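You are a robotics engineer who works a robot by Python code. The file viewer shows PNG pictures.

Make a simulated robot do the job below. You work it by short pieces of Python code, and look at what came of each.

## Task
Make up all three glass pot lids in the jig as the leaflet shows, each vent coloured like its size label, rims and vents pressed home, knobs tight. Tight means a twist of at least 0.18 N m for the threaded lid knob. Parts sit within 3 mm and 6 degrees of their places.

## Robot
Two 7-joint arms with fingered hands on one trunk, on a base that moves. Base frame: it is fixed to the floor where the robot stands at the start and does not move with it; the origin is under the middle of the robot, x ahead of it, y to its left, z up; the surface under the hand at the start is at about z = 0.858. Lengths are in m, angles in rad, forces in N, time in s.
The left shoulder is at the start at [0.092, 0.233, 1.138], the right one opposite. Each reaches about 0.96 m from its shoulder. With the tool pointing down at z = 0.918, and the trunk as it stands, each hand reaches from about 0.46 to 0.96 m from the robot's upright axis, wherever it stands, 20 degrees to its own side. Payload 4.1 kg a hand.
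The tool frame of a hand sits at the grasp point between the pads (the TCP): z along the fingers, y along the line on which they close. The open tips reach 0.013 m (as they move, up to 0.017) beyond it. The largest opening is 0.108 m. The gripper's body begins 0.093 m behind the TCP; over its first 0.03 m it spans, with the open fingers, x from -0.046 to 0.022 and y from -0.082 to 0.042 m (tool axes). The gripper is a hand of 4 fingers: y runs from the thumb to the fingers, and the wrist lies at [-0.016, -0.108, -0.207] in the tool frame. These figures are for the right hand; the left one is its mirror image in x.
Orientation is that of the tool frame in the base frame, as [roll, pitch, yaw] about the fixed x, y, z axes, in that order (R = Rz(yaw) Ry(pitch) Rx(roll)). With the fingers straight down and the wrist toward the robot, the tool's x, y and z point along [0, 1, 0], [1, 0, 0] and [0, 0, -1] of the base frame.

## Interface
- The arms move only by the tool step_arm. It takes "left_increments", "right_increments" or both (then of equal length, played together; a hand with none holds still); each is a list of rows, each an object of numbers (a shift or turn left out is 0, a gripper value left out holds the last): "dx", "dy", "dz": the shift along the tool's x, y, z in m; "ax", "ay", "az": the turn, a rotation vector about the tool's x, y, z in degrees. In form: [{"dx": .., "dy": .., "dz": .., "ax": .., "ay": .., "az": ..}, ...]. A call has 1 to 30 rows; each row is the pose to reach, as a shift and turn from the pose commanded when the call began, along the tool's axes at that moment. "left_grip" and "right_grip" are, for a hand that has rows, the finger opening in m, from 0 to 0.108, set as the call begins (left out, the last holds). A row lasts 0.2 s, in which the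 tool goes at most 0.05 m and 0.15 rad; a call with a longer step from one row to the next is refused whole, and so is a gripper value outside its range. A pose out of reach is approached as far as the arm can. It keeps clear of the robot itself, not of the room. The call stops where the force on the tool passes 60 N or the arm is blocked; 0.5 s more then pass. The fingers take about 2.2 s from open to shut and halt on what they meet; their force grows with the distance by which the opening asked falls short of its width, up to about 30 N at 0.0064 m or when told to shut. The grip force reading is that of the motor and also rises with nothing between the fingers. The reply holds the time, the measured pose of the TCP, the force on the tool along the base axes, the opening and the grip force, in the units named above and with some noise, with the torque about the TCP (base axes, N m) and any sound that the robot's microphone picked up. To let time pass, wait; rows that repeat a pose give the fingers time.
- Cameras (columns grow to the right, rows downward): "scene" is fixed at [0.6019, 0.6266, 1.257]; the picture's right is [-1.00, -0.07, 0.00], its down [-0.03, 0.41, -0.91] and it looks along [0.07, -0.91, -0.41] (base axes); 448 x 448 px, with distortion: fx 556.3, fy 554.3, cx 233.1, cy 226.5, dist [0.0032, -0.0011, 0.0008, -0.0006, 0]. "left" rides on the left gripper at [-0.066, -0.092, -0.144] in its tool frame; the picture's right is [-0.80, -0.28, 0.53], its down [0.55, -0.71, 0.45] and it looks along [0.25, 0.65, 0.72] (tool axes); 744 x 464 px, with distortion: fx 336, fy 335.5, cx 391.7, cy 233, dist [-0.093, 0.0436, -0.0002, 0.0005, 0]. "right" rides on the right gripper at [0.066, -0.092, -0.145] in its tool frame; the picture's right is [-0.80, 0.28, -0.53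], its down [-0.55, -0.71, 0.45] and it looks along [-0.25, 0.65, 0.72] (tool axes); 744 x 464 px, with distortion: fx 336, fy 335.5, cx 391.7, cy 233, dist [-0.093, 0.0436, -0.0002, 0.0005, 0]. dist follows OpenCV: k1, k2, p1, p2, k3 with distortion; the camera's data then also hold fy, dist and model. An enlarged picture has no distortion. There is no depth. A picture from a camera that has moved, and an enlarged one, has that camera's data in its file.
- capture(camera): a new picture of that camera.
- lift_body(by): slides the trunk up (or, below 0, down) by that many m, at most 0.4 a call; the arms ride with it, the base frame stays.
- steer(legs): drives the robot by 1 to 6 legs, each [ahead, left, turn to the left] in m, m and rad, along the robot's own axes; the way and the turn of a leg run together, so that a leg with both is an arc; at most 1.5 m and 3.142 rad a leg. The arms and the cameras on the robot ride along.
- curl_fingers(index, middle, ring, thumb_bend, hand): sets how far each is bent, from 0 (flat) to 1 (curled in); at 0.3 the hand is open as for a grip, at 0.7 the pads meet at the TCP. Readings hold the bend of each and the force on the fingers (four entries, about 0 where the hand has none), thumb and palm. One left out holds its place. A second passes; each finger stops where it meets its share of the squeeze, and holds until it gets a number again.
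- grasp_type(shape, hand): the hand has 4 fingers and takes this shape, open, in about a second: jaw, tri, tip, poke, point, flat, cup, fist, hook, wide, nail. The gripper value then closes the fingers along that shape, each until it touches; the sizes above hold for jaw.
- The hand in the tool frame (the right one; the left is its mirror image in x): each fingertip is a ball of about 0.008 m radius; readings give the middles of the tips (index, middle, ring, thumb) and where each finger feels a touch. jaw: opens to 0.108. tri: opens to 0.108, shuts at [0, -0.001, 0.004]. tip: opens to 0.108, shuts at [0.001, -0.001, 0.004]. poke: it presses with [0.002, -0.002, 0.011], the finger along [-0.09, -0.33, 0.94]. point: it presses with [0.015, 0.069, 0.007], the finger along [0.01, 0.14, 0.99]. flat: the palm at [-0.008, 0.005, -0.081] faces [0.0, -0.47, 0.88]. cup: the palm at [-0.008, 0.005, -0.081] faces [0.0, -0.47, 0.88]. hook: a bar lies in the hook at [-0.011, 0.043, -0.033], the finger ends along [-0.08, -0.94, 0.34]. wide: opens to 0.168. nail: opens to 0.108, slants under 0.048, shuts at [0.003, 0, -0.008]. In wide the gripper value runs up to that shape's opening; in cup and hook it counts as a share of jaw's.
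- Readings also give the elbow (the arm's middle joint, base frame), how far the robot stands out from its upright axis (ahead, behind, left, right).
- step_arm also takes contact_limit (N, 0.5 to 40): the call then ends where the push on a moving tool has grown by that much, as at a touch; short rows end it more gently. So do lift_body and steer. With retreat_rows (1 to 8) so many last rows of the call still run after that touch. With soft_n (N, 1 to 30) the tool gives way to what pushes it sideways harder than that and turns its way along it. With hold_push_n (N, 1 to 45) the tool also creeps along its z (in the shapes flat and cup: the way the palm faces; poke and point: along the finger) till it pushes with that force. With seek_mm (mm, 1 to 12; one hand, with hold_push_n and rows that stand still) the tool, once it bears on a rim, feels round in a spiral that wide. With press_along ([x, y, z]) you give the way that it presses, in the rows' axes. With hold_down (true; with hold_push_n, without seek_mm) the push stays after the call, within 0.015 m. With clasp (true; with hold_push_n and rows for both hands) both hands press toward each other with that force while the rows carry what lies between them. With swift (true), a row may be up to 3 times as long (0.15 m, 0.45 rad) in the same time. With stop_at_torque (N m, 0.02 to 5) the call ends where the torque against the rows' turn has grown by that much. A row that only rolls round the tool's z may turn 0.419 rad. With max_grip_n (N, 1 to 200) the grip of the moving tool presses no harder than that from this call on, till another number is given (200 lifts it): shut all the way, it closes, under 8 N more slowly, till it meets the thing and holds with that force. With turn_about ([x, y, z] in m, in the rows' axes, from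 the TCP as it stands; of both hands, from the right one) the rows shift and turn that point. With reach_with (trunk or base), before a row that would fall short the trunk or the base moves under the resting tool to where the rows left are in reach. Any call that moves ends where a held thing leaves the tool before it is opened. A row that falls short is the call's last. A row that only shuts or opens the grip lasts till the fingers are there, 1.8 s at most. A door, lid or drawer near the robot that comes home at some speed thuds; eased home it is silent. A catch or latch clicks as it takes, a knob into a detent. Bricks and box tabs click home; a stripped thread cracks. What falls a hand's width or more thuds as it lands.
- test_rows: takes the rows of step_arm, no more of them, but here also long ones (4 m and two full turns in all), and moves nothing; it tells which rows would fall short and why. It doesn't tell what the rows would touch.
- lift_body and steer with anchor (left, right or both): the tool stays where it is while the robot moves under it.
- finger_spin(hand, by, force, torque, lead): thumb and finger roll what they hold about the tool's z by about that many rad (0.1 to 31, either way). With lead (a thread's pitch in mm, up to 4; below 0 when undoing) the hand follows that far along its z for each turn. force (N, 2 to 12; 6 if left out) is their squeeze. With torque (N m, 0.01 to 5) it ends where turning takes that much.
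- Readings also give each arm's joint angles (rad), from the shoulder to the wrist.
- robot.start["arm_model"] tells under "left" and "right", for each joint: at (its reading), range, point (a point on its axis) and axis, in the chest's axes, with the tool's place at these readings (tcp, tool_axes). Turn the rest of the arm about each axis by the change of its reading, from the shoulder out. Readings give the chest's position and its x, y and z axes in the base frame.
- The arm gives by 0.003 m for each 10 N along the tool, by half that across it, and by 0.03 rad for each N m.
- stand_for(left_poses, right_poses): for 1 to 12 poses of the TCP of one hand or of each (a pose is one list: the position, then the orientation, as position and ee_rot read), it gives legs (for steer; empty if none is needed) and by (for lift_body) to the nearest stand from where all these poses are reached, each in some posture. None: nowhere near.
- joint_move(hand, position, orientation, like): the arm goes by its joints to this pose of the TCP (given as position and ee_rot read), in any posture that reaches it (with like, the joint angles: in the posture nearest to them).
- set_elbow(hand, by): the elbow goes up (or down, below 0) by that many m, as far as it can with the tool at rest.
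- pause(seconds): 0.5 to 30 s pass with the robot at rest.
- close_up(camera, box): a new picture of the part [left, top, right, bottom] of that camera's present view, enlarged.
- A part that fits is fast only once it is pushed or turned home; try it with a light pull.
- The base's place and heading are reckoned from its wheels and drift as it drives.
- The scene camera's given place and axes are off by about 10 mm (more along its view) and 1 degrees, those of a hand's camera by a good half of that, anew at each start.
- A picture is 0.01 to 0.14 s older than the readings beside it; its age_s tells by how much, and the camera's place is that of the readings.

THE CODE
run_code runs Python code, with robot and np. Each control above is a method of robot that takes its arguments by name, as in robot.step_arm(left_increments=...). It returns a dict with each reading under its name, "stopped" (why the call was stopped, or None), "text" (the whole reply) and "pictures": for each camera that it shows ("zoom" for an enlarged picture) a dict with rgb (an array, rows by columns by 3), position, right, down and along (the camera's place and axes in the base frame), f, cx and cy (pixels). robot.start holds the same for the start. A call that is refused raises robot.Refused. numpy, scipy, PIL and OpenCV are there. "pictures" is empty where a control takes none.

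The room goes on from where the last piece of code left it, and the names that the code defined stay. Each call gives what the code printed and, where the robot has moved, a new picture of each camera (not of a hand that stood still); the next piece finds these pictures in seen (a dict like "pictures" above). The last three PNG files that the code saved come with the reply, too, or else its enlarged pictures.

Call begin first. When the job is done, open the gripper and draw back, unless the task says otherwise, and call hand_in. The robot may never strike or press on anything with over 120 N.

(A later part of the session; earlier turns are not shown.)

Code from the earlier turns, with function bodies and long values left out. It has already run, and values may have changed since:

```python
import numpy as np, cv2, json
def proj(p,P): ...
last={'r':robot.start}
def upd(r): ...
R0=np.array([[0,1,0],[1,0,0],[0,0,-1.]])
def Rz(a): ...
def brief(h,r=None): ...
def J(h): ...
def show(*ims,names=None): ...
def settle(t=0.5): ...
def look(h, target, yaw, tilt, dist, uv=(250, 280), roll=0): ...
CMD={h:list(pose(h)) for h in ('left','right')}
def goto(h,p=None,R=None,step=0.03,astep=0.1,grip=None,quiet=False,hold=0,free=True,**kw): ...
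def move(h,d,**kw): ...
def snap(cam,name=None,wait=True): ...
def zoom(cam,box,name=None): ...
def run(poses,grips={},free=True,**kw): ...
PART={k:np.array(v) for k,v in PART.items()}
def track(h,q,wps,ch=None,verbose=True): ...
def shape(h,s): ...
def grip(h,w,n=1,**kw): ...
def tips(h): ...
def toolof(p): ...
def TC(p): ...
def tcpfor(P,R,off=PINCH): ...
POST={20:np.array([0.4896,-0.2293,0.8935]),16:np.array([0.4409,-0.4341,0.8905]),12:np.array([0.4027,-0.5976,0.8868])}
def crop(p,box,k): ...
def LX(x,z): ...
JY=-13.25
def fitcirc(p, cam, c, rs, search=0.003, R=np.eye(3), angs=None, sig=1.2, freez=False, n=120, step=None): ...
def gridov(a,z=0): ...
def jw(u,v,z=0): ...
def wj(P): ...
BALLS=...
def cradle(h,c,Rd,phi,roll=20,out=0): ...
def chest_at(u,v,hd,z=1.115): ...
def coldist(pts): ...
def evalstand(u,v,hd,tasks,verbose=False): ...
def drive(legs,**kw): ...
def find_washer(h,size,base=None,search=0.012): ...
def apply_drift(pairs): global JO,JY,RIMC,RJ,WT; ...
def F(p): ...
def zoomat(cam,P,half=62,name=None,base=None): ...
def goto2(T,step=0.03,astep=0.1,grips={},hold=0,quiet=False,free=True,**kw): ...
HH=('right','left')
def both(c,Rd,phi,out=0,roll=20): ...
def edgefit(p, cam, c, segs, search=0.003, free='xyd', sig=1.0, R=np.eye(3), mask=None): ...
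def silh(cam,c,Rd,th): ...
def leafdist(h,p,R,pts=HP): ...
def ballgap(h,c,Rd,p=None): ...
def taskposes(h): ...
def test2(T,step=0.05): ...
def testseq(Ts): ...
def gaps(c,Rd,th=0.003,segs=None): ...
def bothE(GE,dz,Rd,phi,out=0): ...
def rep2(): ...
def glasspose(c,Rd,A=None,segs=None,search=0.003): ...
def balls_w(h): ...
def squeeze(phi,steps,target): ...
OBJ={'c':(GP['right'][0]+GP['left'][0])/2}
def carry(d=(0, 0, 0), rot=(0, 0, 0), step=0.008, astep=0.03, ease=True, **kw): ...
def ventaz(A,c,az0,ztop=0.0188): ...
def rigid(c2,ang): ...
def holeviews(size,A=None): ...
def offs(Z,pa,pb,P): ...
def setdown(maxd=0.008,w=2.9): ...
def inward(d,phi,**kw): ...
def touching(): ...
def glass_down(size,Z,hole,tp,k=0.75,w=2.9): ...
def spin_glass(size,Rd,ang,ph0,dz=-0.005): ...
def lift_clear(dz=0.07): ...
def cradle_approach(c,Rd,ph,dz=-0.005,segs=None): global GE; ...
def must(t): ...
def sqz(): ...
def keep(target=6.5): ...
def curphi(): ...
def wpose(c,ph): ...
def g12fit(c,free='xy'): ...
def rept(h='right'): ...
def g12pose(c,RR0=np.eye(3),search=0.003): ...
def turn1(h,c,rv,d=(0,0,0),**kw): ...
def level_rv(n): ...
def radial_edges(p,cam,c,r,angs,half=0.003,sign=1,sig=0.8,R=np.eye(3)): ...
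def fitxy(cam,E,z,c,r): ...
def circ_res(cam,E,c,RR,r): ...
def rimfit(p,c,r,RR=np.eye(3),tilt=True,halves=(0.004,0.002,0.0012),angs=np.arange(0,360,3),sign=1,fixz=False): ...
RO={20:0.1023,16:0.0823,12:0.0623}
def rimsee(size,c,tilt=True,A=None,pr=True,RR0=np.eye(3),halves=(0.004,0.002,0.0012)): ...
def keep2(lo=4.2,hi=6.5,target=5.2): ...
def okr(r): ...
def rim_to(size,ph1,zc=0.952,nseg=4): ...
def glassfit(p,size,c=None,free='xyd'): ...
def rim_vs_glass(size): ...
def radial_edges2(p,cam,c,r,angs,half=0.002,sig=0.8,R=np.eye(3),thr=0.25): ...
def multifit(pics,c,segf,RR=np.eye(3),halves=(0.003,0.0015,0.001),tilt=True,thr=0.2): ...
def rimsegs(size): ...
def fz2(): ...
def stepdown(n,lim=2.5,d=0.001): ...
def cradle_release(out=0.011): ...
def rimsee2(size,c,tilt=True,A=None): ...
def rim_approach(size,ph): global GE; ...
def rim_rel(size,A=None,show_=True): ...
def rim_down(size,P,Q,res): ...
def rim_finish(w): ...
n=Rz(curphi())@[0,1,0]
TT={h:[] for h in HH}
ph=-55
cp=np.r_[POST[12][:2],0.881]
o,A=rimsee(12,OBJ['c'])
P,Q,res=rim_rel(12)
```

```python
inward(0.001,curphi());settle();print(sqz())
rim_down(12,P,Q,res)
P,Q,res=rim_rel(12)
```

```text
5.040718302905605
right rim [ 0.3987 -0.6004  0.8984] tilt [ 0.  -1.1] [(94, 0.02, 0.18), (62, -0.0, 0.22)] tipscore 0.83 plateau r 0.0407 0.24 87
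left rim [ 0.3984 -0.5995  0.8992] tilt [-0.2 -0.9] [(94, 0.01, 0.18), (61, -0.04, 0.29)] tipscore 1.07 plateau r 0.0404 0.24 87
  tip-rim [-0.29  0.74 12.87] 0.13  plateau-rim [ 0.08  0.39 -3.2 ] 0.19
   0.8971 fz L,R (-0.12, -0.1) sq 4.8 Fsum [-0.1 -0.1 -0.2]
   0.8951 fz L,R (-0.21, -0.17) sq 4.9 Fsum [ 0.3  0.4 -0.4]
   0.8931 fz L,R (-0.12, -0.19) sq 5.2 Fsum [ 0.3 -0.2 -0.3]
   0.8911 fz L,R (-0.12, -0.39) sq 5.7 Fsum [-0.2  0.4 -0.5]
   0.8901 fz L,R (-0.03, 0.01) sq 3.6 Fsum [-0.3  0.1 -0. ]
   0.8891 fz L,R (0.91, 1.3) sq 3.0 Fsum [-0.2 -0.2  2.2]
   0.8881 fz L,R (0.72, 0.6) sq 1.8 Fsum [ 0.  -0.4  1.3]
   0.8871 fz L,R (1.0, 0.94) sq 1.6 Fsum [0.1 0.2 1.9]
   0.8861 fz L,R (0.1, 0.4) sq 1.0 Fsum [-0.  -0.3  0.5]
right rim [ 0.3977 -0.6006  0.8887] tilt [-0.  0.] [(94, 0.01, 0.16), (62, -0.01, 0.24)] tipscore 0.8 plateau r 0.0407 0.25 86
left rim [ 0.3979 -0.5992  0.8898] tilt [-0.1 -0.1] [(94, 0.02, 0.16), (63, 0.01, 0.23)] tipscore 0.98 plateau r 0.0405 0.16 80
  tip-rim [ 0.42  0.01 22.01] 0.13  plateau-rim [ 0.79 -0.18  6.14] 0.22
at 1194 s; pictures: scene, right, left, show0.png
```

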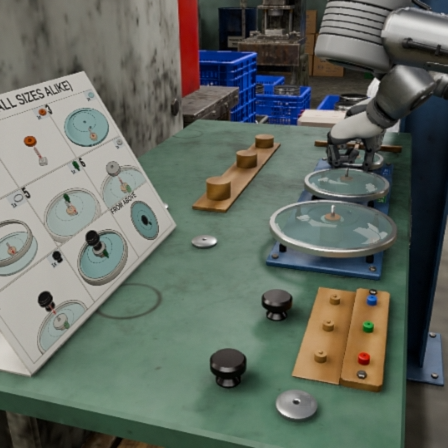

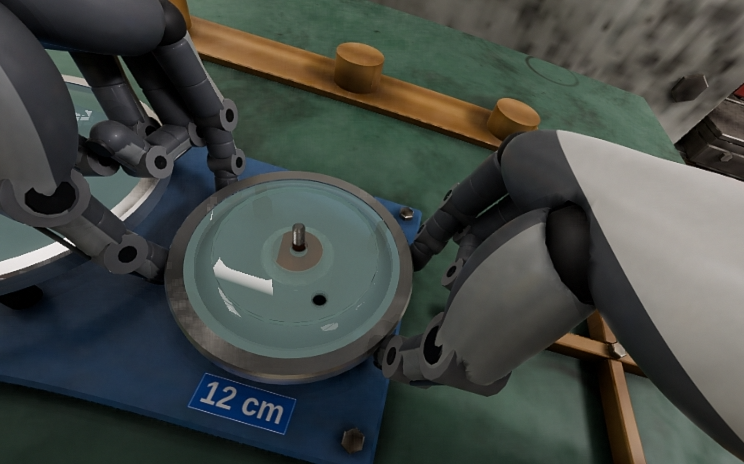

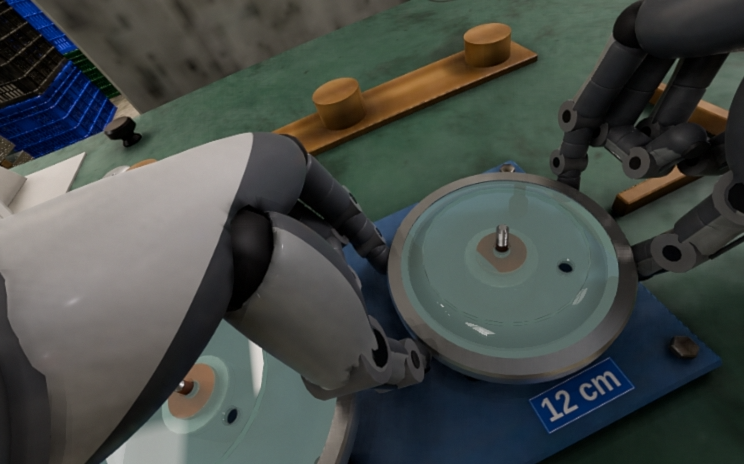

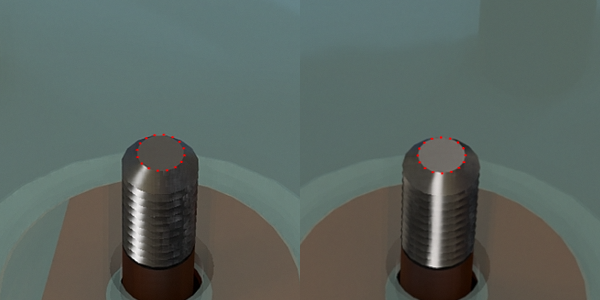

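```python
inward(-0.006,curphi());settle();print(touching());rep2()
lift_clear(0.035)
OBJ['c']=np.r_[POST[12][:2],0.8893]
o,A=rimsee2(12,OBJ['c']);GE={h:o[h][0] for h in HH}
def press_pose(size,dz,ph,roll=22): return {h:cradle(h,GE[h]+[0,0,dz],size/200-0.002-0.0077,ph,roll,0) for h in HH}
must(testseq([press_pose(12,0.02,-18),press_pose(12,0.004,-18)]))
okr(goto2(press_pose(12,0.022,-18),step=0.006,quiet=True))
okr(goto2(press_pose(12,0.011,-18),step=0.003,quiet=True))
o,A=rimsee2(12,OBJ['c'])
```

```text
! ['heard: snap', 'stopped in row 4 (left hand): the held thing left the tool; the commanded pose is now the measured one']
{'right': [0.1, 0.0], 'left': [0.0, 0.0]}
   right F [0.26, 0.04, 0.28] ff [0.1, 0.0] tips [[-0.1, 29.5, 3.8], [-1.8, -28.6, 2.8]] touch None
   left F [0.12, 0.08, 0.37] ff [0.0, 0.0] tips [[-0.2, 29.4, 3.5], [2.0, -29.4, 3.6]] touch None
right [ 0.3982 -0.6012  0.8887] tilt [0.3 0.1] [(94, 0.02, 0.16), (63, 0.0, 0.23)] gap,height [[0.8, 25.0], [0.3, 26.1]]
left [ 0.398  -0.5989  0.8916] tilt [-0. -0.] [(94, 0.01, 0.19), (63, -0.03, 0.3)] gap,height [[0.6, 22.1], [1.6, 22.0]]
(2, 'every row is in reach')
right [ 0.3972 -0.601   0.8895] tilt [ 0.2 -0. ] [(92, 0.03, 0.16), (58, -0.04, 0.23)] gap,height [[-10.4, 10.5], [-13.2, 11.1]]
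left [ 0.3989 -0.5994  0.8908] tilt [ 0.2 -0.1] [(89, 0.01, 0.15), (59, -0.09, 0.33)] gap,height [[-11.8, 11.4], [-10.8, 11.4]]
at 1204 s; pictures: scene, right, left
```

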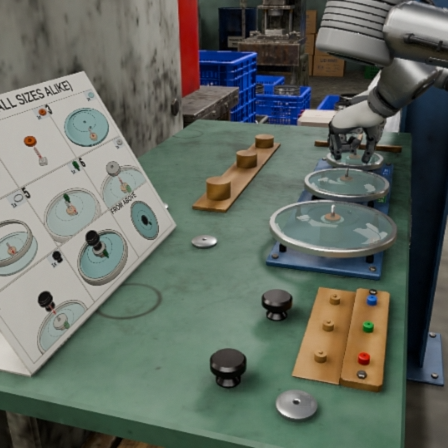

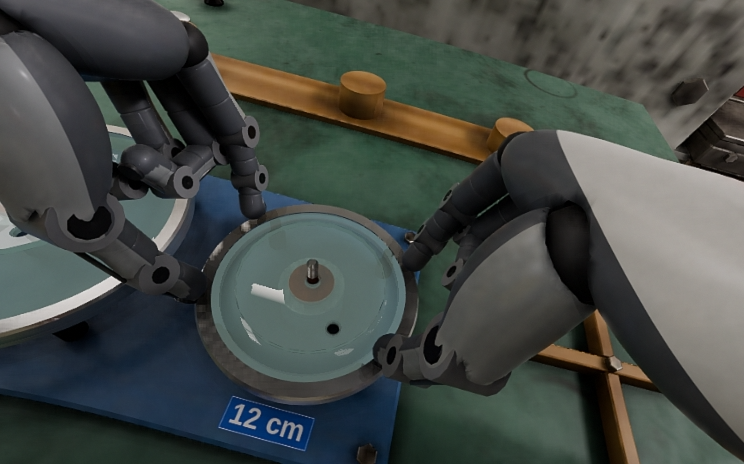

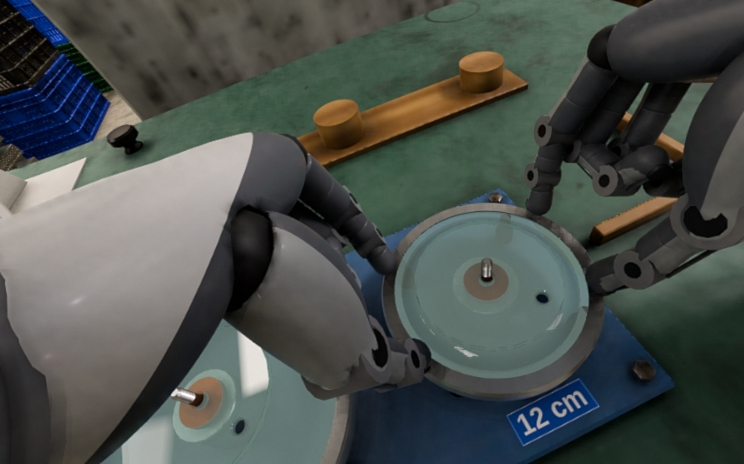

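```python
z0=OBJ['c'][2]
carry([0,0,-0.002],step=0.001);stepdown(10,lim=16)
rep2();OBJ['c']=np.r_[POST[12][:2],0.8888];P,Q,res=rim_rel(12)
carry([0,0,0.012],step=0.002);settle();OBJ['c']=np.r_[POST[12][:2],0.8888];P,Q,res=rim_rel(12)
```

```text
0.8863 fz L,R (3.96, 6.76) sq -0.3 Fsum [-0.4  1.2 10.7]
   0.8853 fz L,R (3.59, 8.86) sq -0.3 Fsum [-0.6  1.2 12.4]
   0.8843 fz L,R (5.68, 10.68) sq -0.4 Fsum [-0.8  1.1 16.4]
   right F [-0.89, 1.07, 10.68] ff [1.4, 9.0] tips [[-0.1, 29.5, 3.8], [-1.8, -29.1, 1.8]] touch [[-5.1, 29.6, 12.4], [-9.4, -29.9, 11.1]]
   left F [0.13, 0.03, 5.68] ff [4.5, 1.4] tips [[-0.3, 28.2, 3.6], [2.0, -29.4, 3.6]] touch [[5.1, 30.3, 12.1], [5.9, -32.1, 12.2]]
right rim [ 0.398  -0.6014  0.8877] tilt [0.3 0.1] [(93, 0.02, 0.18), (61, -0.04, 0.25)] tipscore 0.88 plateau r 0.04 0.21 88
left rim [ 0.3982 -0.5993  0.8901] tilt [ 0.1 -0.2] [(91, -0.03, 0.18), (56, -0.04, 0.25)] tipscore 0.94 plateau r 0.0399 0.22 84
  tip-rim [ 0.18  0.41 21.79] 0.2  plateau-rim [ 0.26 -0.01  5.82] 0.0
  ! ['stopped in row 4 (left hand): the held thing left the tool; the commanded pose is now the measured one']
right rim [ 0.3985 -0.6012  0.8892] tilt [ 0.1 -0.2] [(92, 0.0, 0.16), (61, -0.02, 0.28)] tipscore 0.83 plateau r 0.0404 0.16 85
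left rim [ 0.3984 -0.5995  0.8899] tilt [0.2 0. ] [(92, 0.02, 0.15), (57, -0.05, 0.3)] tipscore 1.0 plateau r 0.0403 0.23 85
  tip-rim [ 0.14  0.37 21.85] 0.19  plateau-rim [0.29 0.1  6.01] 0.05
at 1212 s; pictures: scene, show0.png
```

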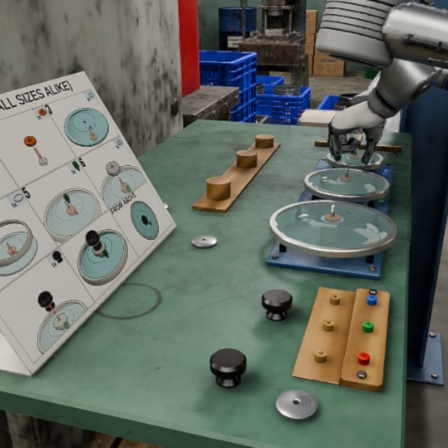

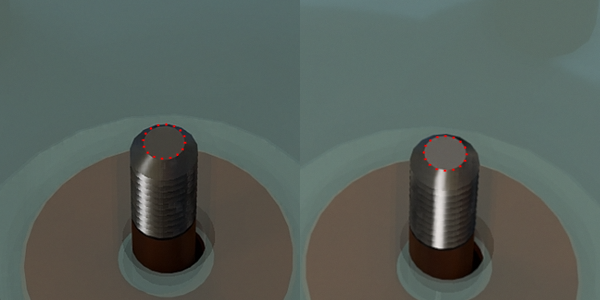

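```python
okr(goto2(press_pose(12,0.022,-18),step=0.004,quiet=True))
okr(goto2(bothE(GE,0.02,RO[12],-18,0.004),step=0.005,quiet=True))
okr(goto2(bothE(GE,-0.006,RO[12],-18,0.004),step=0.004,quiet=True,contact_limit=3))
OBJ['c']=np.r_[POST[12][:2],0.8895];o,A=rimsee2(12,OBJ['c'])
squeeze(-18,(0.0045,0.001,0.001,0.001,0.001,0.001),4.5)
for k in range(3): carry([0,0,0.001]);settle(1.0);print(fz2())
P,Q,res=rim_rel(12)
```

```text
right [ 0.3985 -0.6015  0.889 ] tilt [0.  0.1] [(94, 0.03, 0.18), (63, 0.01, 0.24)] gap,height [[3.9, -6.2], [3.5, -6.4]]
left [ 0.3981 -0.5989  0.8904] tilt [-0.  -0.1] [(94, -0.0, 0.21), (62, -0.03, 0.22)] gap,height [[3.2, -5.1], [4.2, -5.4]]
4.5 squeeze 0.3
5.5 squeeze 1.2
6.5 squeeze 2.5
7.5 squeeze 4.2
8.5 squeeze 5.5
   right F [-2.21, -4.95, -0.2] ff [2.0, 3.4] tips [[-0.1, 29.5, 3.8], [-1.9, -30.0, 2.6]] touch [[4.9, 26.3, 6.0], [2.6, -27.6, 5.1]]
   left F [1.86, 5.3, 0.05] ff [3.2, 2.1] tips [[0.6, 29.1, 4.0], [2.0, -29.4, 3.6]] touch [[-3.9, 26.3, 5.9], [-3.5, -26.9, 6.2]]
(-0.61, -1.06)
(-0.54, -0.79)
(-0.62, -0.65)
right rim [ 0.398  -0.6005  0.891 ] tilt [0.2 0.3] [(93, -0.01, 0.2), (62, -0.0, 0.19)] tipscore 0.83 plateau r 0.0411 0.3 84
left rim [ 0.398  -0.5998  0.8925] tilt [0.1 0.1] [(94, 0.02, 0.17), (61, 0.0, 0.31)] tipscore 1.04 plateau r 0.04 0.21 73
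  tip-rim [-0.07  0.37 19.76] 0.16  plateau-rim [0.3  0.37 3.91] 0.81
at 1231 s; pictures: scene, right, left, show0.png
```

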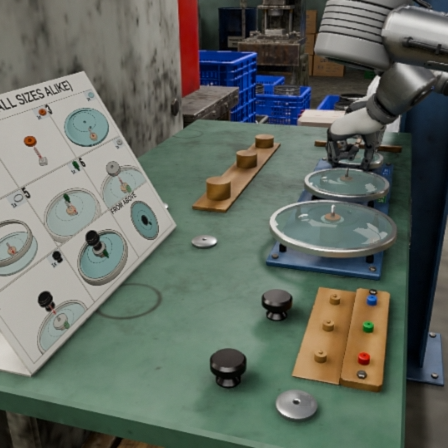

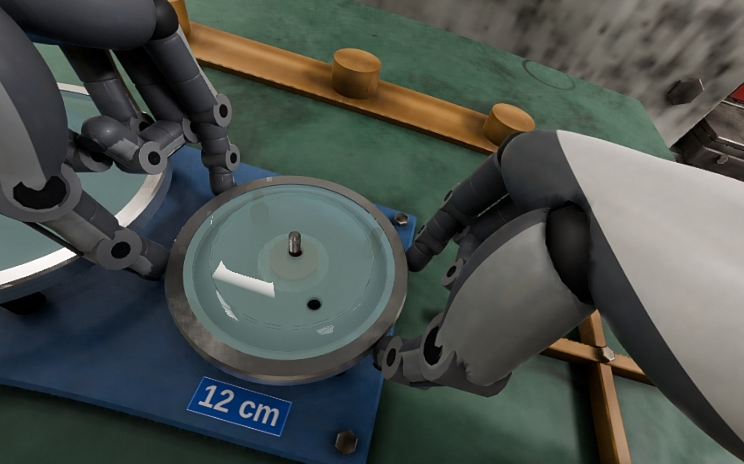

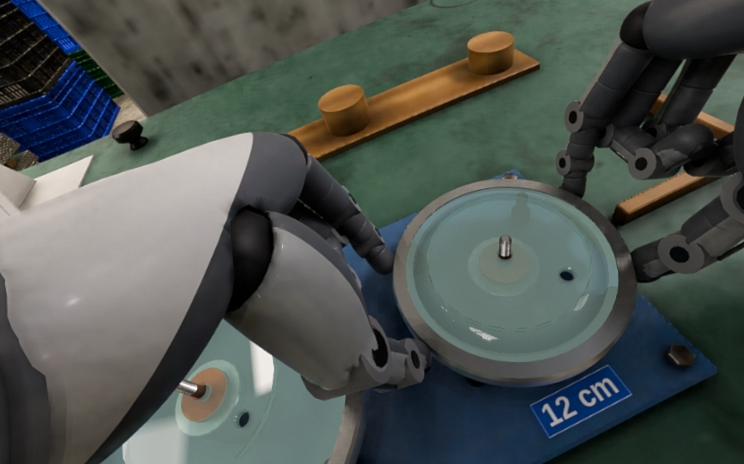

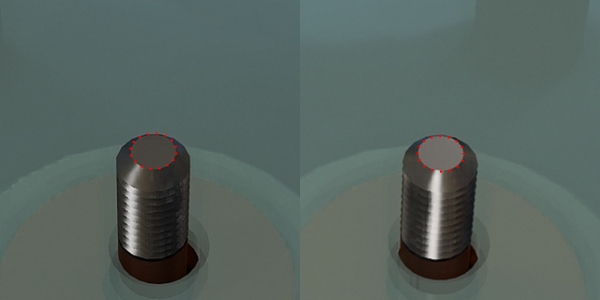

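```python
carry([0,0,-0.003],step=0.001);settle(1.0);print(fz2())
cradle_release(0.012)
def press_rim(size,ph):
    global GE
    c=np.r_[POST[size][:2],0.889];GE={h:c.copy() for h in HH}
    must(testseq([press_pose(size,0.07,ph,20),press_pose(size,0.004,ph,20)]))
    okr(goto2(press_pose(size,0.07,ph,20),quiet=True));okr(goto2(press_pose(size,0.025,ph,20),step=0.012,quiet=True))
    o,A=rimsee2(size,c);GE={h:o[h][0] for h in HH}
    okr(goto2(press_pose(size,0.0115,ph,20),step=0.003,quiet=True,free=False));OBJ['c']=c.copy()
    P0,_,_=rim_rel(size,show_=False)
    stepdown(10,lim=15);rep2();OBJ['c']=c.copy();P1,_,_=rim_rel(size,show_=False)
    for k in range(3):
        r=goto2(press_pose(size,0.07,ph,20),step=0.006,quiet=True)
        if not r['stopped']: break
press_rim(16,-14);press_rim(20,-14)
show(snap('right'))
```

```text
(-0.26, -0.82)
  ! ['stopped in row 5 (left hand): the held thing left the tool; the commanded pose is now the measured one']
{'right': [0.0, 0.1], 'left': [0.1, 0.0]}
(4, 'every row is in reach')
right [ 0.438  -0.4358  0.8893] tilt [-0.4 -0.3] [(79, 0.03, 0.2), (75, -0.04, 0.25)] gap,height [[-11.2, 24.7], [-12.5, 25.6]]
left [ 0.4378 -0.4343  0.89  ] tilt [-0.3  0.1] [(79, 0.04, 0.15), (76, -0.01, 0.2)] gap,height [[-12.6, 23.1], [-12.4, 23.8]]
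right rim [ 0.4383 -0.4365  0.888 ] tilt [-0.2 -0.1] [(79, 0.01, 0.14), (73, -0.05, 0.23)] tipscore 1.84 plateau r 0.0407 0.28 85
left rim [ 0.4375 -0.4342  0.8901] tilt [-0.3  0.2] [(79, 0.02, 0.15), (72, -0.04, 0.28)] tipscore 0.94 plateau r 0.0409 0.37 83
  tip-rim [ 0.15  0.48 27.  ] 0.16  plateau-rim [-0.52  0.06 11.78] 0.01
   0.888 fz L,R (0.21, -0.1) sq 0.1 Fsum [-0.   0.   0.1]
   0.887 fz L,R (1.63, 0.24) sq -0.1 Fsum [-0.1 -0.2  1.9]
   0.886 fz L,R (2.57, 1.79) sq 0.6 Fsum [0.2 0.1 4.4]
   0.885 fz L,R (4.63, 4.24) sq 0.4 Fsum [0.8 0.7 8.9]
   0.884 fz L,R (6.73, 6.25) sq 0.6 Fsum [-0.2  1.3 13. ]
   0.883 fz L,R (9.34, 8.25) sq 1.6 Fsum [ 0.   2.1 17.6]
   right F [-0.53, -0.47, 8.25] ff [3.8, 4.0] tips [[-0.1, 29.5, 3.8], [-1.9, -28.6, 2.3]] touch [[-5.2, 30.0, 11.9], [-6.9, -32.5, 11.8]]
   left F [0.55, 2.53, 9.34] ff [4.9, 4.8] tips [[-0.1, 29.0, 4.0], [2.1, -30.2, 3.5]] touch [[5.2, 30.2, 11.8], [6.1, -32.2, 12.0]]
right rim [ 0.4382 -0.4364  0.887 ] tilt [-0.2  0. ] [(78, -0.01, 0.18), (72, -0.03, 0.25)] tipscore 1.84 plateau r 0.0403 0.33 84
left rim [ 0.4378 -0.4343  0.8885] tilt [-0.2  0.1] [(78, 0.04, 0.2), (71, -0.05, 0.32)] tipscore 0.92 plateau r 0.0402 0.21 87
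  tip-rim [ 0.18  0.43 26.94] 0.18  plateau-rim [-0.16  0.12 11.88] 0.05
  ! ['stopped in row 3 (left hand): the held thing left the tool; the commanded pose is now the measured one']
(4, 'every row is in reach')
right [ 0.4866 -0.2302  0.8882] tilt [-0.4 -0.2] [(70, 0.02, 0.12), (86, -0.01, 0.18)] gap,height [[-10.5, 25.8], [-12.9, 27.2]]
left [ 0.4873 -0.2283  0.8898] tilt [-0.2  0.2] [(67, -0.01, 0.16), (75, -0.01, 0.15)] gap,height [[-13.2, 23.6], [-13.8, 24.0]]
right rim [ 0.4872 -0.2304  0.8881] tilt [-0.4 -0.2] [(71, 0.03, 0.14), (86, -0.07, 0.22)] tipscore 1.69 plateau r 0.0408 0.25 86
left rim [ 0.4878 -0.2288  0.89  ] tilt [-0.1  0.2] [(61, 0.01, 0.16), (72, -0.01, 0.19)] tipscore 0.77 plateau r 0.0405 0.33 79
  tip-rim [-0.07 -0.65 31.03] 0.19  plateau-rim [-0.01 -0.13 15.27] 0.08
   0.888 fz L,R (-0.06, 0.12) sq 0.0 Fsum [-0.1 -0.1  0.1]
   0.887 fz L,R (2.08, 2.36) sq 0.3 Fsum [ 0.4 -0.6  4.4]
   0.886 fz L,R (2.76, 6.48) sq -0.2 Fsum [ 0.7 -0.9  9.2]
   0.885 fz L,R (5.73, 6.35) sq 1.3 Fsum [ 1.6  0.6 12.1]
   0.884 fz L,R (6.99, 8.2) sq 0.3 Fsum [ 0.4  2.5 15.2]
   right F [0.17, 0.95, 8.2] ff [4.3, 3.7] tips [[-0.1, 29.5, 3.8], [-1.9, -28.6, 2.3]] touch [[-5.5, 30.7, 11.6], [-7.1, -30.7, 12.1]]
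   left F [0.24, 1.55, 6.99] ff [5.1, 2.7] tips [[-0.1, 29.0, 4.0], [2.1, -30.2, 2.5]] touch [[4.7, 30.2, 11.1], [4.8, -32.1, 13.2]]
right rim [ 0.4875 -0.2305  0.8867] tilt [-0.4 -0.1] [(71, 0.05, 0.16), (84, -0.04, 0.22)] tipscore 1.66 plateau r 0.0402 0.25 88
left rim [ 0.4882 -0.2282  0.8887] tilt [-0.3  0.1] [(63, 0.01, 0.2), (71, -0.03, 0.18)] tipscore 0.74 plateau r 0.0404 0.35 83
  tip-rim [ 0.03 -0.68 30.99] 0.16  plateau-rim [-0.31 -0.24 15.59] 0.14
  ! ['stopped in row 3 (left hand): the held thing left the tool; the commanded pose is now the measured one']
at 1279 s; pictures: scene, right, left, show0.png
```

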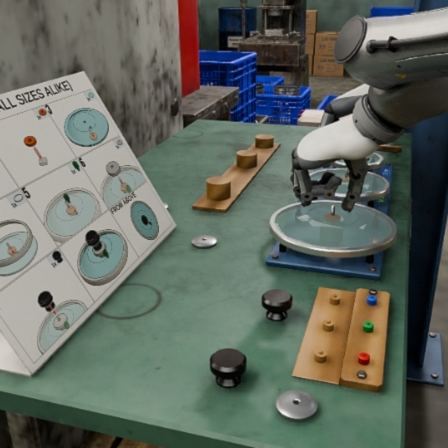

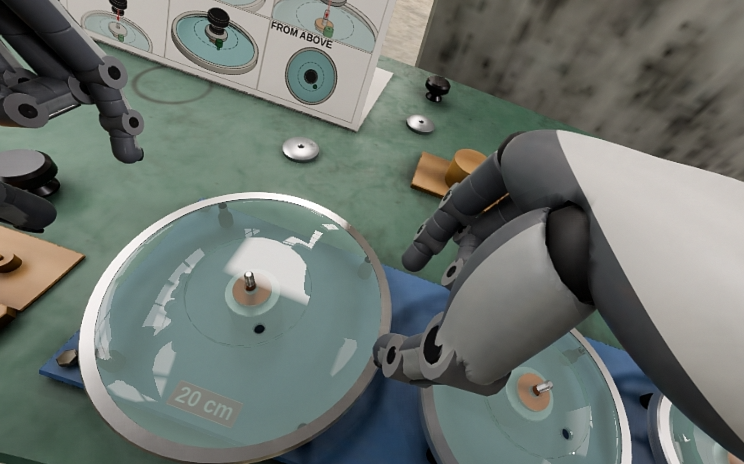

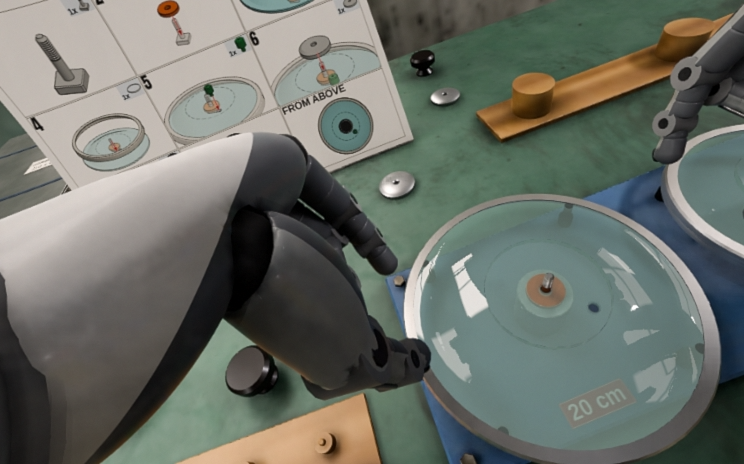

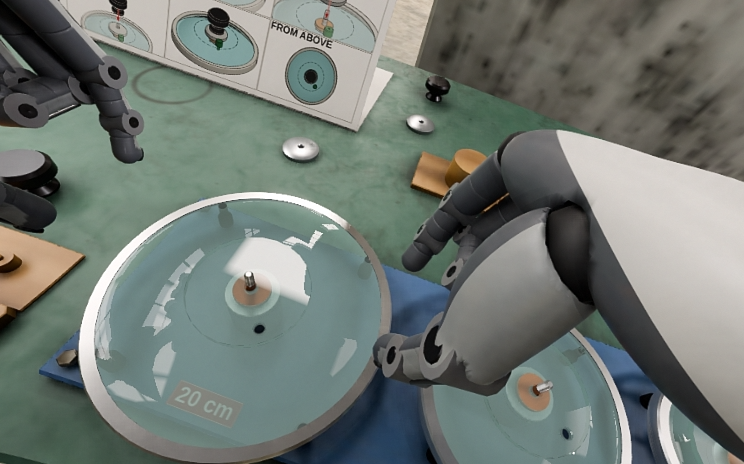

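```python
VH={s:POST[s]+Rz(JY-140)@[0.031,0,0]+[0,0,0.008] for s in POST}
print(VH)
goto2({'left':(CMD['left'][0]+[0,0.02,0.04],Rz(-5)@R0),'right':(CMD['right'][0]+[0,-0.04,0.04],Rz(-14)@R0)},quiet=True)
p,R=look('left',PART['green'],-5,0,0.20,uv=(500,290));print(p)
goto('left',p+[0,0,0.03],R,quiet=True);goto('left',p,R)
b=snap('left');z=zoomat('left',PART['green'],62,base=b);z2=zoomat('scene',PART['green'],40);show(z,crop(z2,(74,74,374,374),3))
for h in HH:
  for yaw in (-40,-14,10,35):
    out=[]
    q=J(h)
    for P in (PART['red'],PART['blue'],VH[20],VH[16],VH[12]):
        o=track(h,q,[(P+[0,0,0.08],Rz(yaw)@R0),(P,Rz(yaw)@R0)],verbose=False);q=o[0][0];out.append((round(float(o[-1][1]),3),round(float(o[-1][2]),2)))
    print(h,yaw,out)
```

```text
{20: array([ 0.4609, -0.2446,  0.903 ]), 16: array([ 0.4105, -0.4492,  0.8991]), 12: array([ 0.37  , -0.6139,  0.895 ])}
[0.4868 0.0804 0.9045]
left t 1282.8 pos [0.4865, 0.0802, 0.903] rpy [-179.9    0.    85.1] F [0.0, 0.0, -0.1] T [-0.01, 0.0, 0.02] w 0.0432 gf 0.0 ff [0.1, 0.1, 0.0, 0.0, 0.1, 0.0] stop None
right -40 [(0.547, 0.0), (0.629, 0.0), (0.793, 0.0), (0.862, 0.0), (0.946, 0.0)]
right -14 [(0.189, 0.0), (0.0, 0.1), (0.0, 0.58), (0.0, 0.27), (0.0, 0.25)]
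right 10 [(0.135, 0.0), (0.0, 0.2), (0.0, 0.55), (0.0, 0.29), (0.0, 0.31)]
right 35 [(0.08, 0.0), (0.0, 0.28), (0.0, 0.58), (0.0, 0.37), (0.0, 0.44)]
left -40 [(0.143, 0.0), (0.0, 0.19), (0.0, 0.23), (0.0, 0.55), (0.0, 0.76)]
left -14 [(0.0, 0.29), (0.0, 0.05), (0.0, 0.21), (0.0, 0.63), (0.0, 0.63)]
left 10 [(0.0, 0.18), (0.0, 0.01), (0.0, 0.29), (0.0, 0.58), (0.0, 0.51)]
left 35 [(0.0, 0.18), (0.0, 0.07), (0.0, 0.44), (0.0, 0.47), (0.0, 0.35)]
at 1283 s; pictures: scene, right, left, show0.png, show1.png
```

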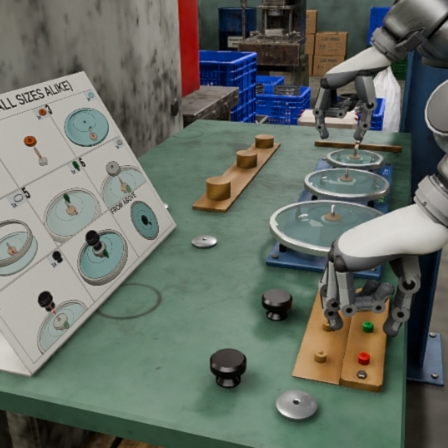

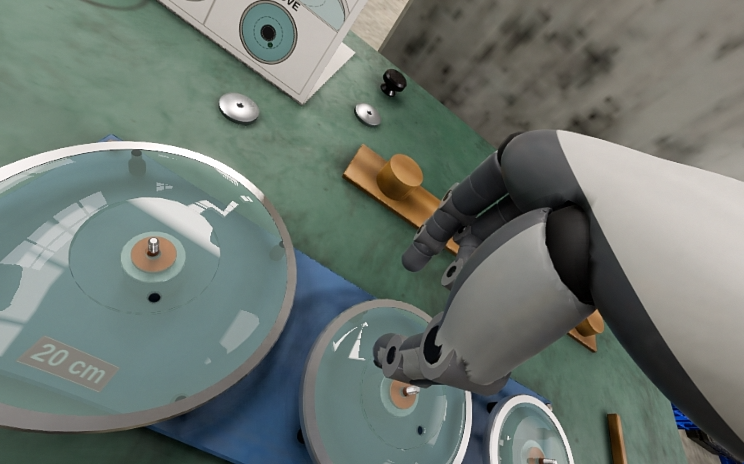

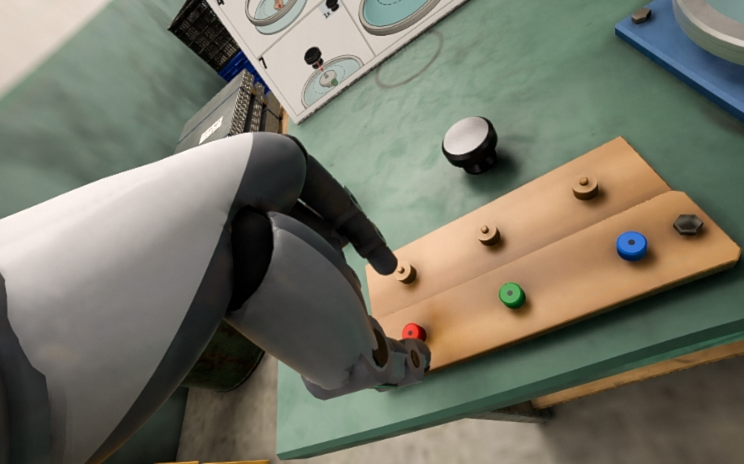

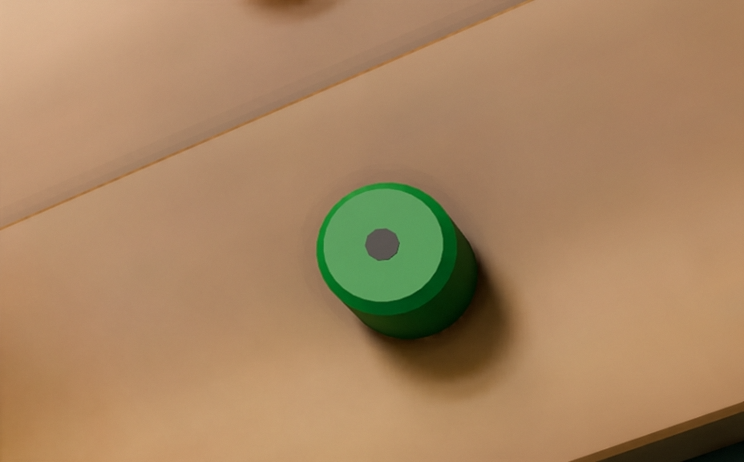

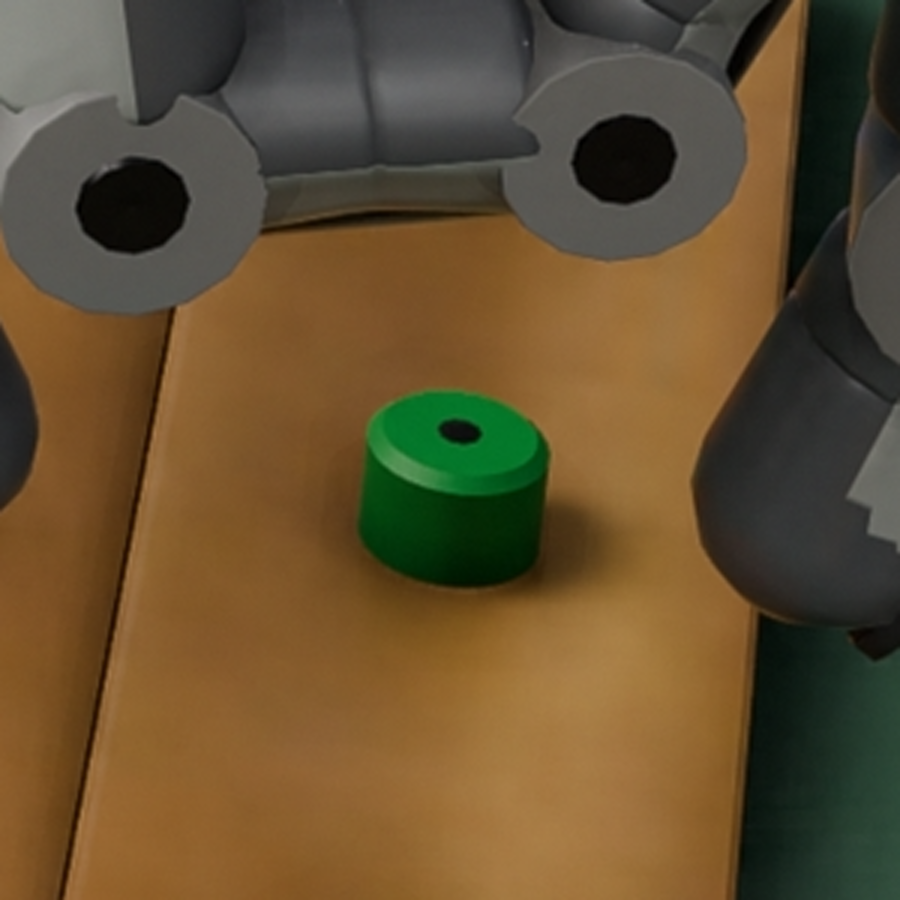

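```python
vc,sc=fitcirc(z,F(z),np.r_[PART['green'][:2],0.8686],[(0.0055,0),(0.0015,0)],0.004);print(vc,sc,CMD['left'][0]-toolof(z)[0])
move('left',[0,0,0.02],quiet=True)
shape('left','nail');grip('left',0.024,n=3,max_grip_n=200);settle();print((tips('left')*1000).round(1).tolist())
Rv=Rz(-14)@R0;NM=np.array([-0.001,-0.0003,0])
c=np.r_[PART['red'][:2],0.8686]
must(testseq([{'left':(tcpfor(c+[0,0,0.04],Rv,NM),Rv)},{'left':(tcpfor(c+[0,0,-0.008],Rv,NM),Rv)}]))
goto('left',tcpfor(c+[0,0,0.04],Rv,NM),Rv,quiet=True);goto('left',tcpfor(c+[0,0,0.012],Rv,NM),Rv,step=0.008)
b=snap('left');z=zoomat('left',c+[0,0,0.006],62,base=b);s=zoomat('scene',c+[0,0,0.006],38);show(z,crop(s,(74,74,374,374),3))
```

```text
[0.4704 0.0314 0.8686] 1.1616854667663574 [0.0004 0.0003 0.0008]
[[-3.0, 19.4, -6.6], [10.3, -4.2, -51.1], [26.8, -7.9, -60.1], [-0.4, -20.0, -9.0]]
(2, 'every row is in reach')
left t 1289.7 pos [0.4884, 0.0943, 0.8807] rpy [179.9  -0.1  76.1] F [0.2, 0.4, 0.4] T [-0.03, -0.02, 0.0] w 0.0227 gf 0.1 ff [0.0, 0.0, 0.0, 0.1, 0.0, 0.0] stop None
at 1290 s; pictures: scene, left, show0.png, show1.png
```

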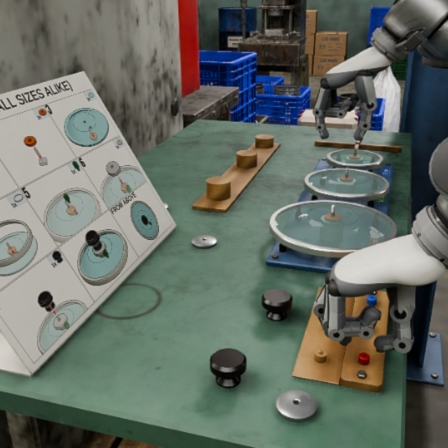

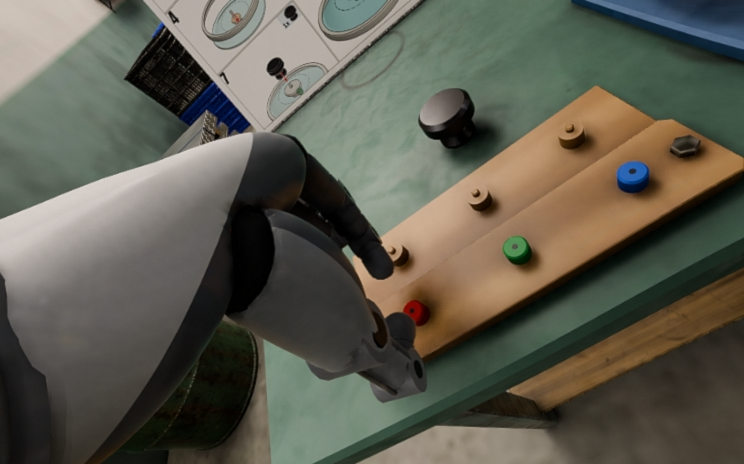

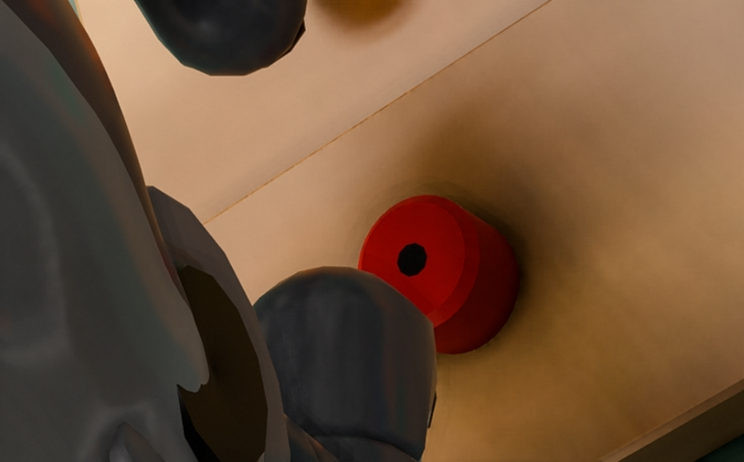

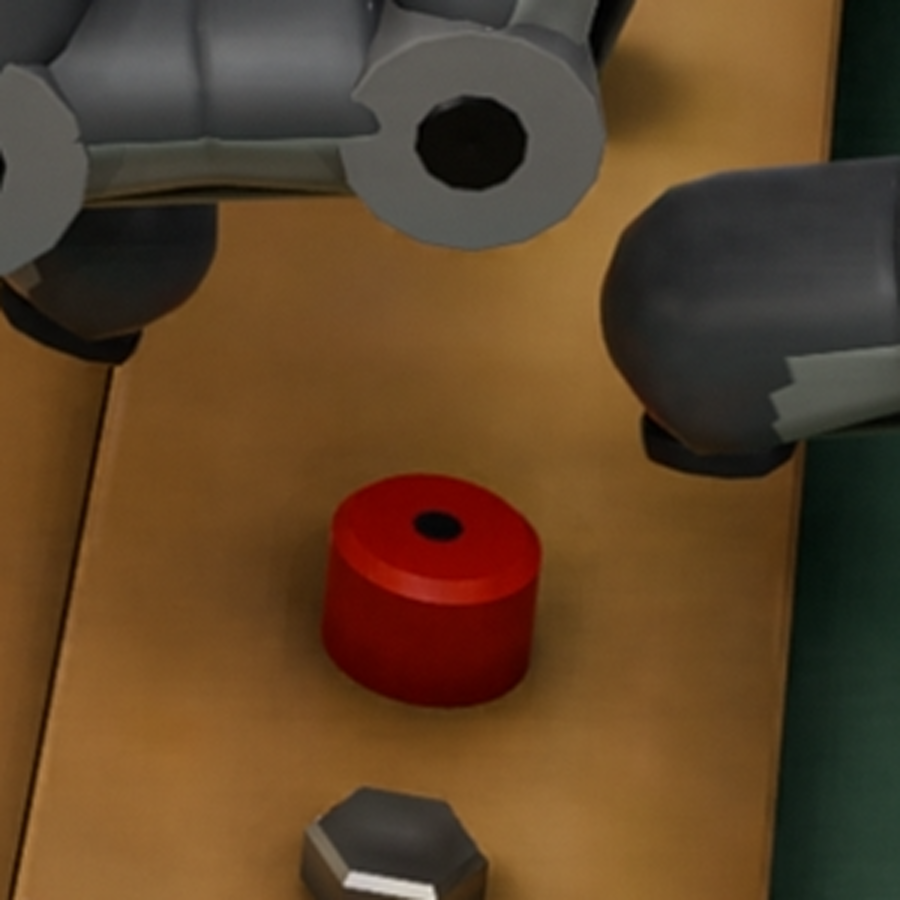

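```python
def vent_in_tool(h,c_t,z=None,search=0.004,rs=[(0.0015,0),(0.0055,0)]):
    if z is None:
        cam=TC(snap(h));u,v=proj(cam,c_t);z=zoom(h,[u-62,v-38.5,u+62,v+38.5])
    ct,sc=fitcirc(z,TC(z),c_t,rs,search);print('  vent in tool',(ct*1000).round(2),round(sc,2));return ct,z
P,Rr=toolof(z);ct,_=vent_in_tool('left',Rr.T@(c-P),z)
NM=np.array([-0.0017,-0.0003,0])
d=ct-NM;d[2]=0
move('left',CMD['left'][1]@d,quiet=True)
move('left',[0,0,-0.014],step=0.003,quiet=True,contact_limit=2)
ct,z1=vent_in_tool('left',NM+[0,0,0.8686*-1+CMD['left'][0][2]],rs=[(0.0015,0)],search=0.002)
run({'left':[tuple(CMD['left'])]*6},hold_push_n=2);brief('left');print(last['r'].get('left_touch'),(tips('left')*1000).round(1).tolist())
s1=zoomat('scene',c,38);show(z1,crop(s1,(74,74,374,374),3))
```

```text
vent in tool [-1.33 -2.04 11.91] 1.03
  vent in tool [-1.3  -0.7  -1.88] 1.24
left t 1294.1 pos [0.4886, 0.0955, 0.8627] rpy [179.9  -0.1  76.1] F [-0.17, -0.12, -0.1] T [-0.02, 0.03, -0.03] w 0.0227 gf 0.1 ff [0.1, 0.0, 0.0, 0.1, 0.1, 0.0] stop None
None [[-3.0, 19.4, -6.6], [10.3, -4.2, -51.1], [26.8, -7.9, -60.1], [-0.4, -20.0, -9.0]]
at 1294 s; pictures: scene, left, show0.png, show1.png
```

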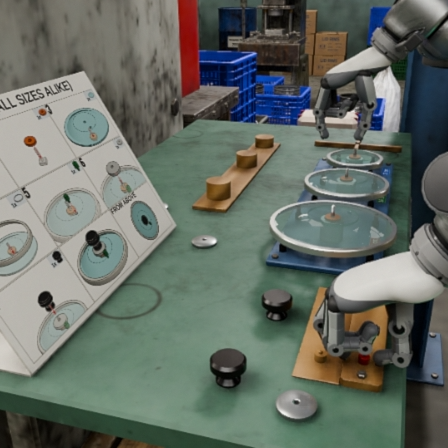

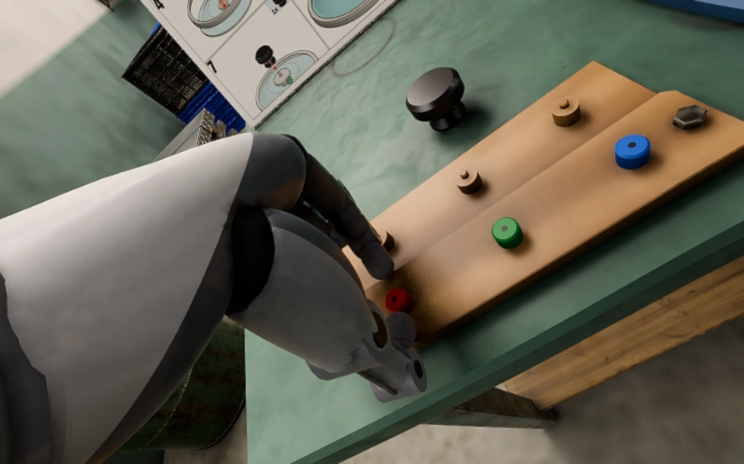

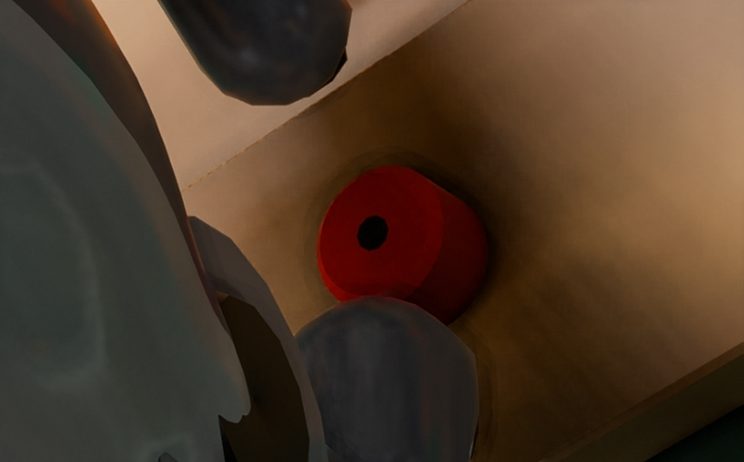

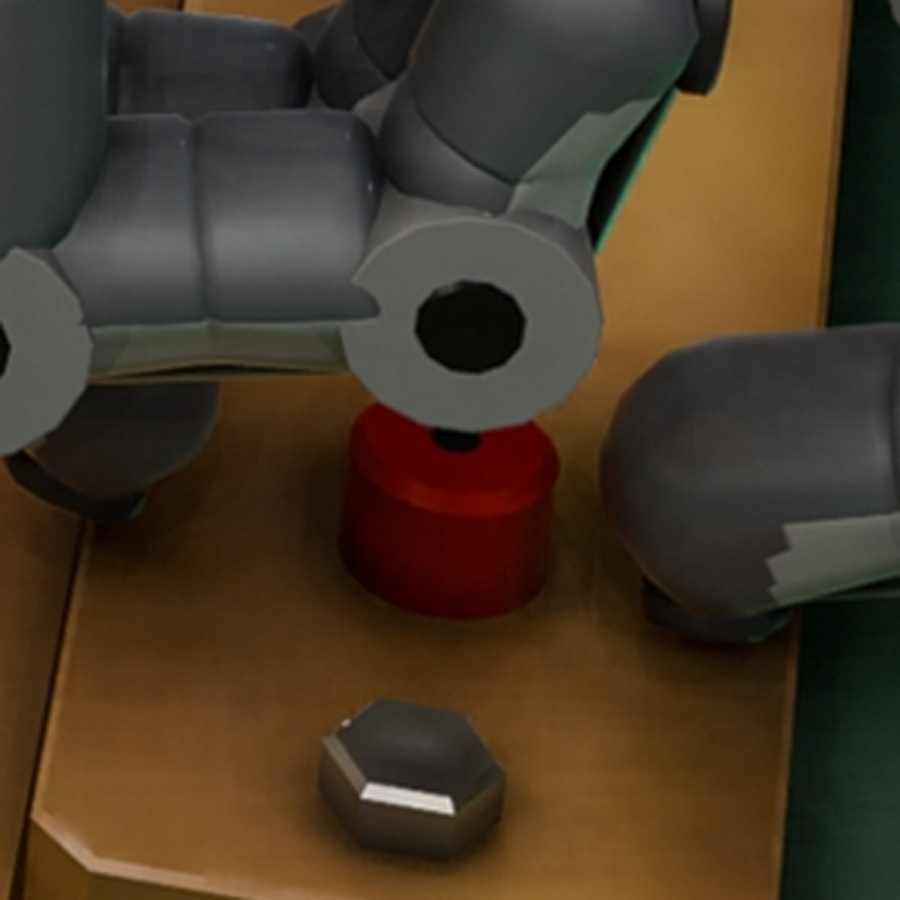

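```python
move('left',CMD['left'][1]@[0,-0.002,0],quiet=True,free=False)
for k in range(6):
    move('left',[0,0,-0.0008],quiet=True,free=False);settle();f=last['r']['left_mean force'][2];print(round(CMD['left'][0][2],4),f)
    if f>0.8: break
rept('left')
grip('left',0.0,n=6,max_grip_n=4);settle(1.0);rept('left');brief('left')
s1=zoomat('scene',c,38);ct,z1=vent_in_tool('left',np.array([-0.0015,0.001,CMD['left'][0][2]-0.8686]),rs=[(0.0015,0)],search=0.003)
show(z1,crop(s1,(74,74,374,374),3))
```

```text
0.8619 0.74
0.8611 1.33
  F [0.05, -0.33, 1.33] w 0.0231 gf 0.1 ff [2.0, 0.0, 0.1, 0.0, 0.0, 0.0]
     index tip [-1.3 20.3 -6.5] touch [-5.3 16.6  1.2] rel [-4.  -3.7  7.7]
  F [-0.22, 0.16, 1.35] w 0.0084 gf 3.1 ff [3.8, 0.1, 0.0, 0.1, 3.2, 0.0]
     index tip [-2.8 12.4 -7.6] touch [-3.3  7.  -6.1] rel [-0.5 -5.4  1.5]
     thumb tip [ -1.7 -12.6  -8.7] touch [-2.6 -7.2 -7.1] rel [-0.9  5.4  1.6]
left t 1299.9 pos [0.485, 0.0952, 0.8617] rpy [179.9  -0.1  76.1] F [-0.22, 0.16, 1.35] T [0.0, 0.01, 0.03] w 0.0084 gf 3.1 ff [3.8, 0.1, 0.0, 0.1, 3.2, 0.0] stop None
  vent in tool [-1.35  1.45 -7.5 ] 1.2
at 1300 s; pictures: scene, left, show0.png, show1.png
```

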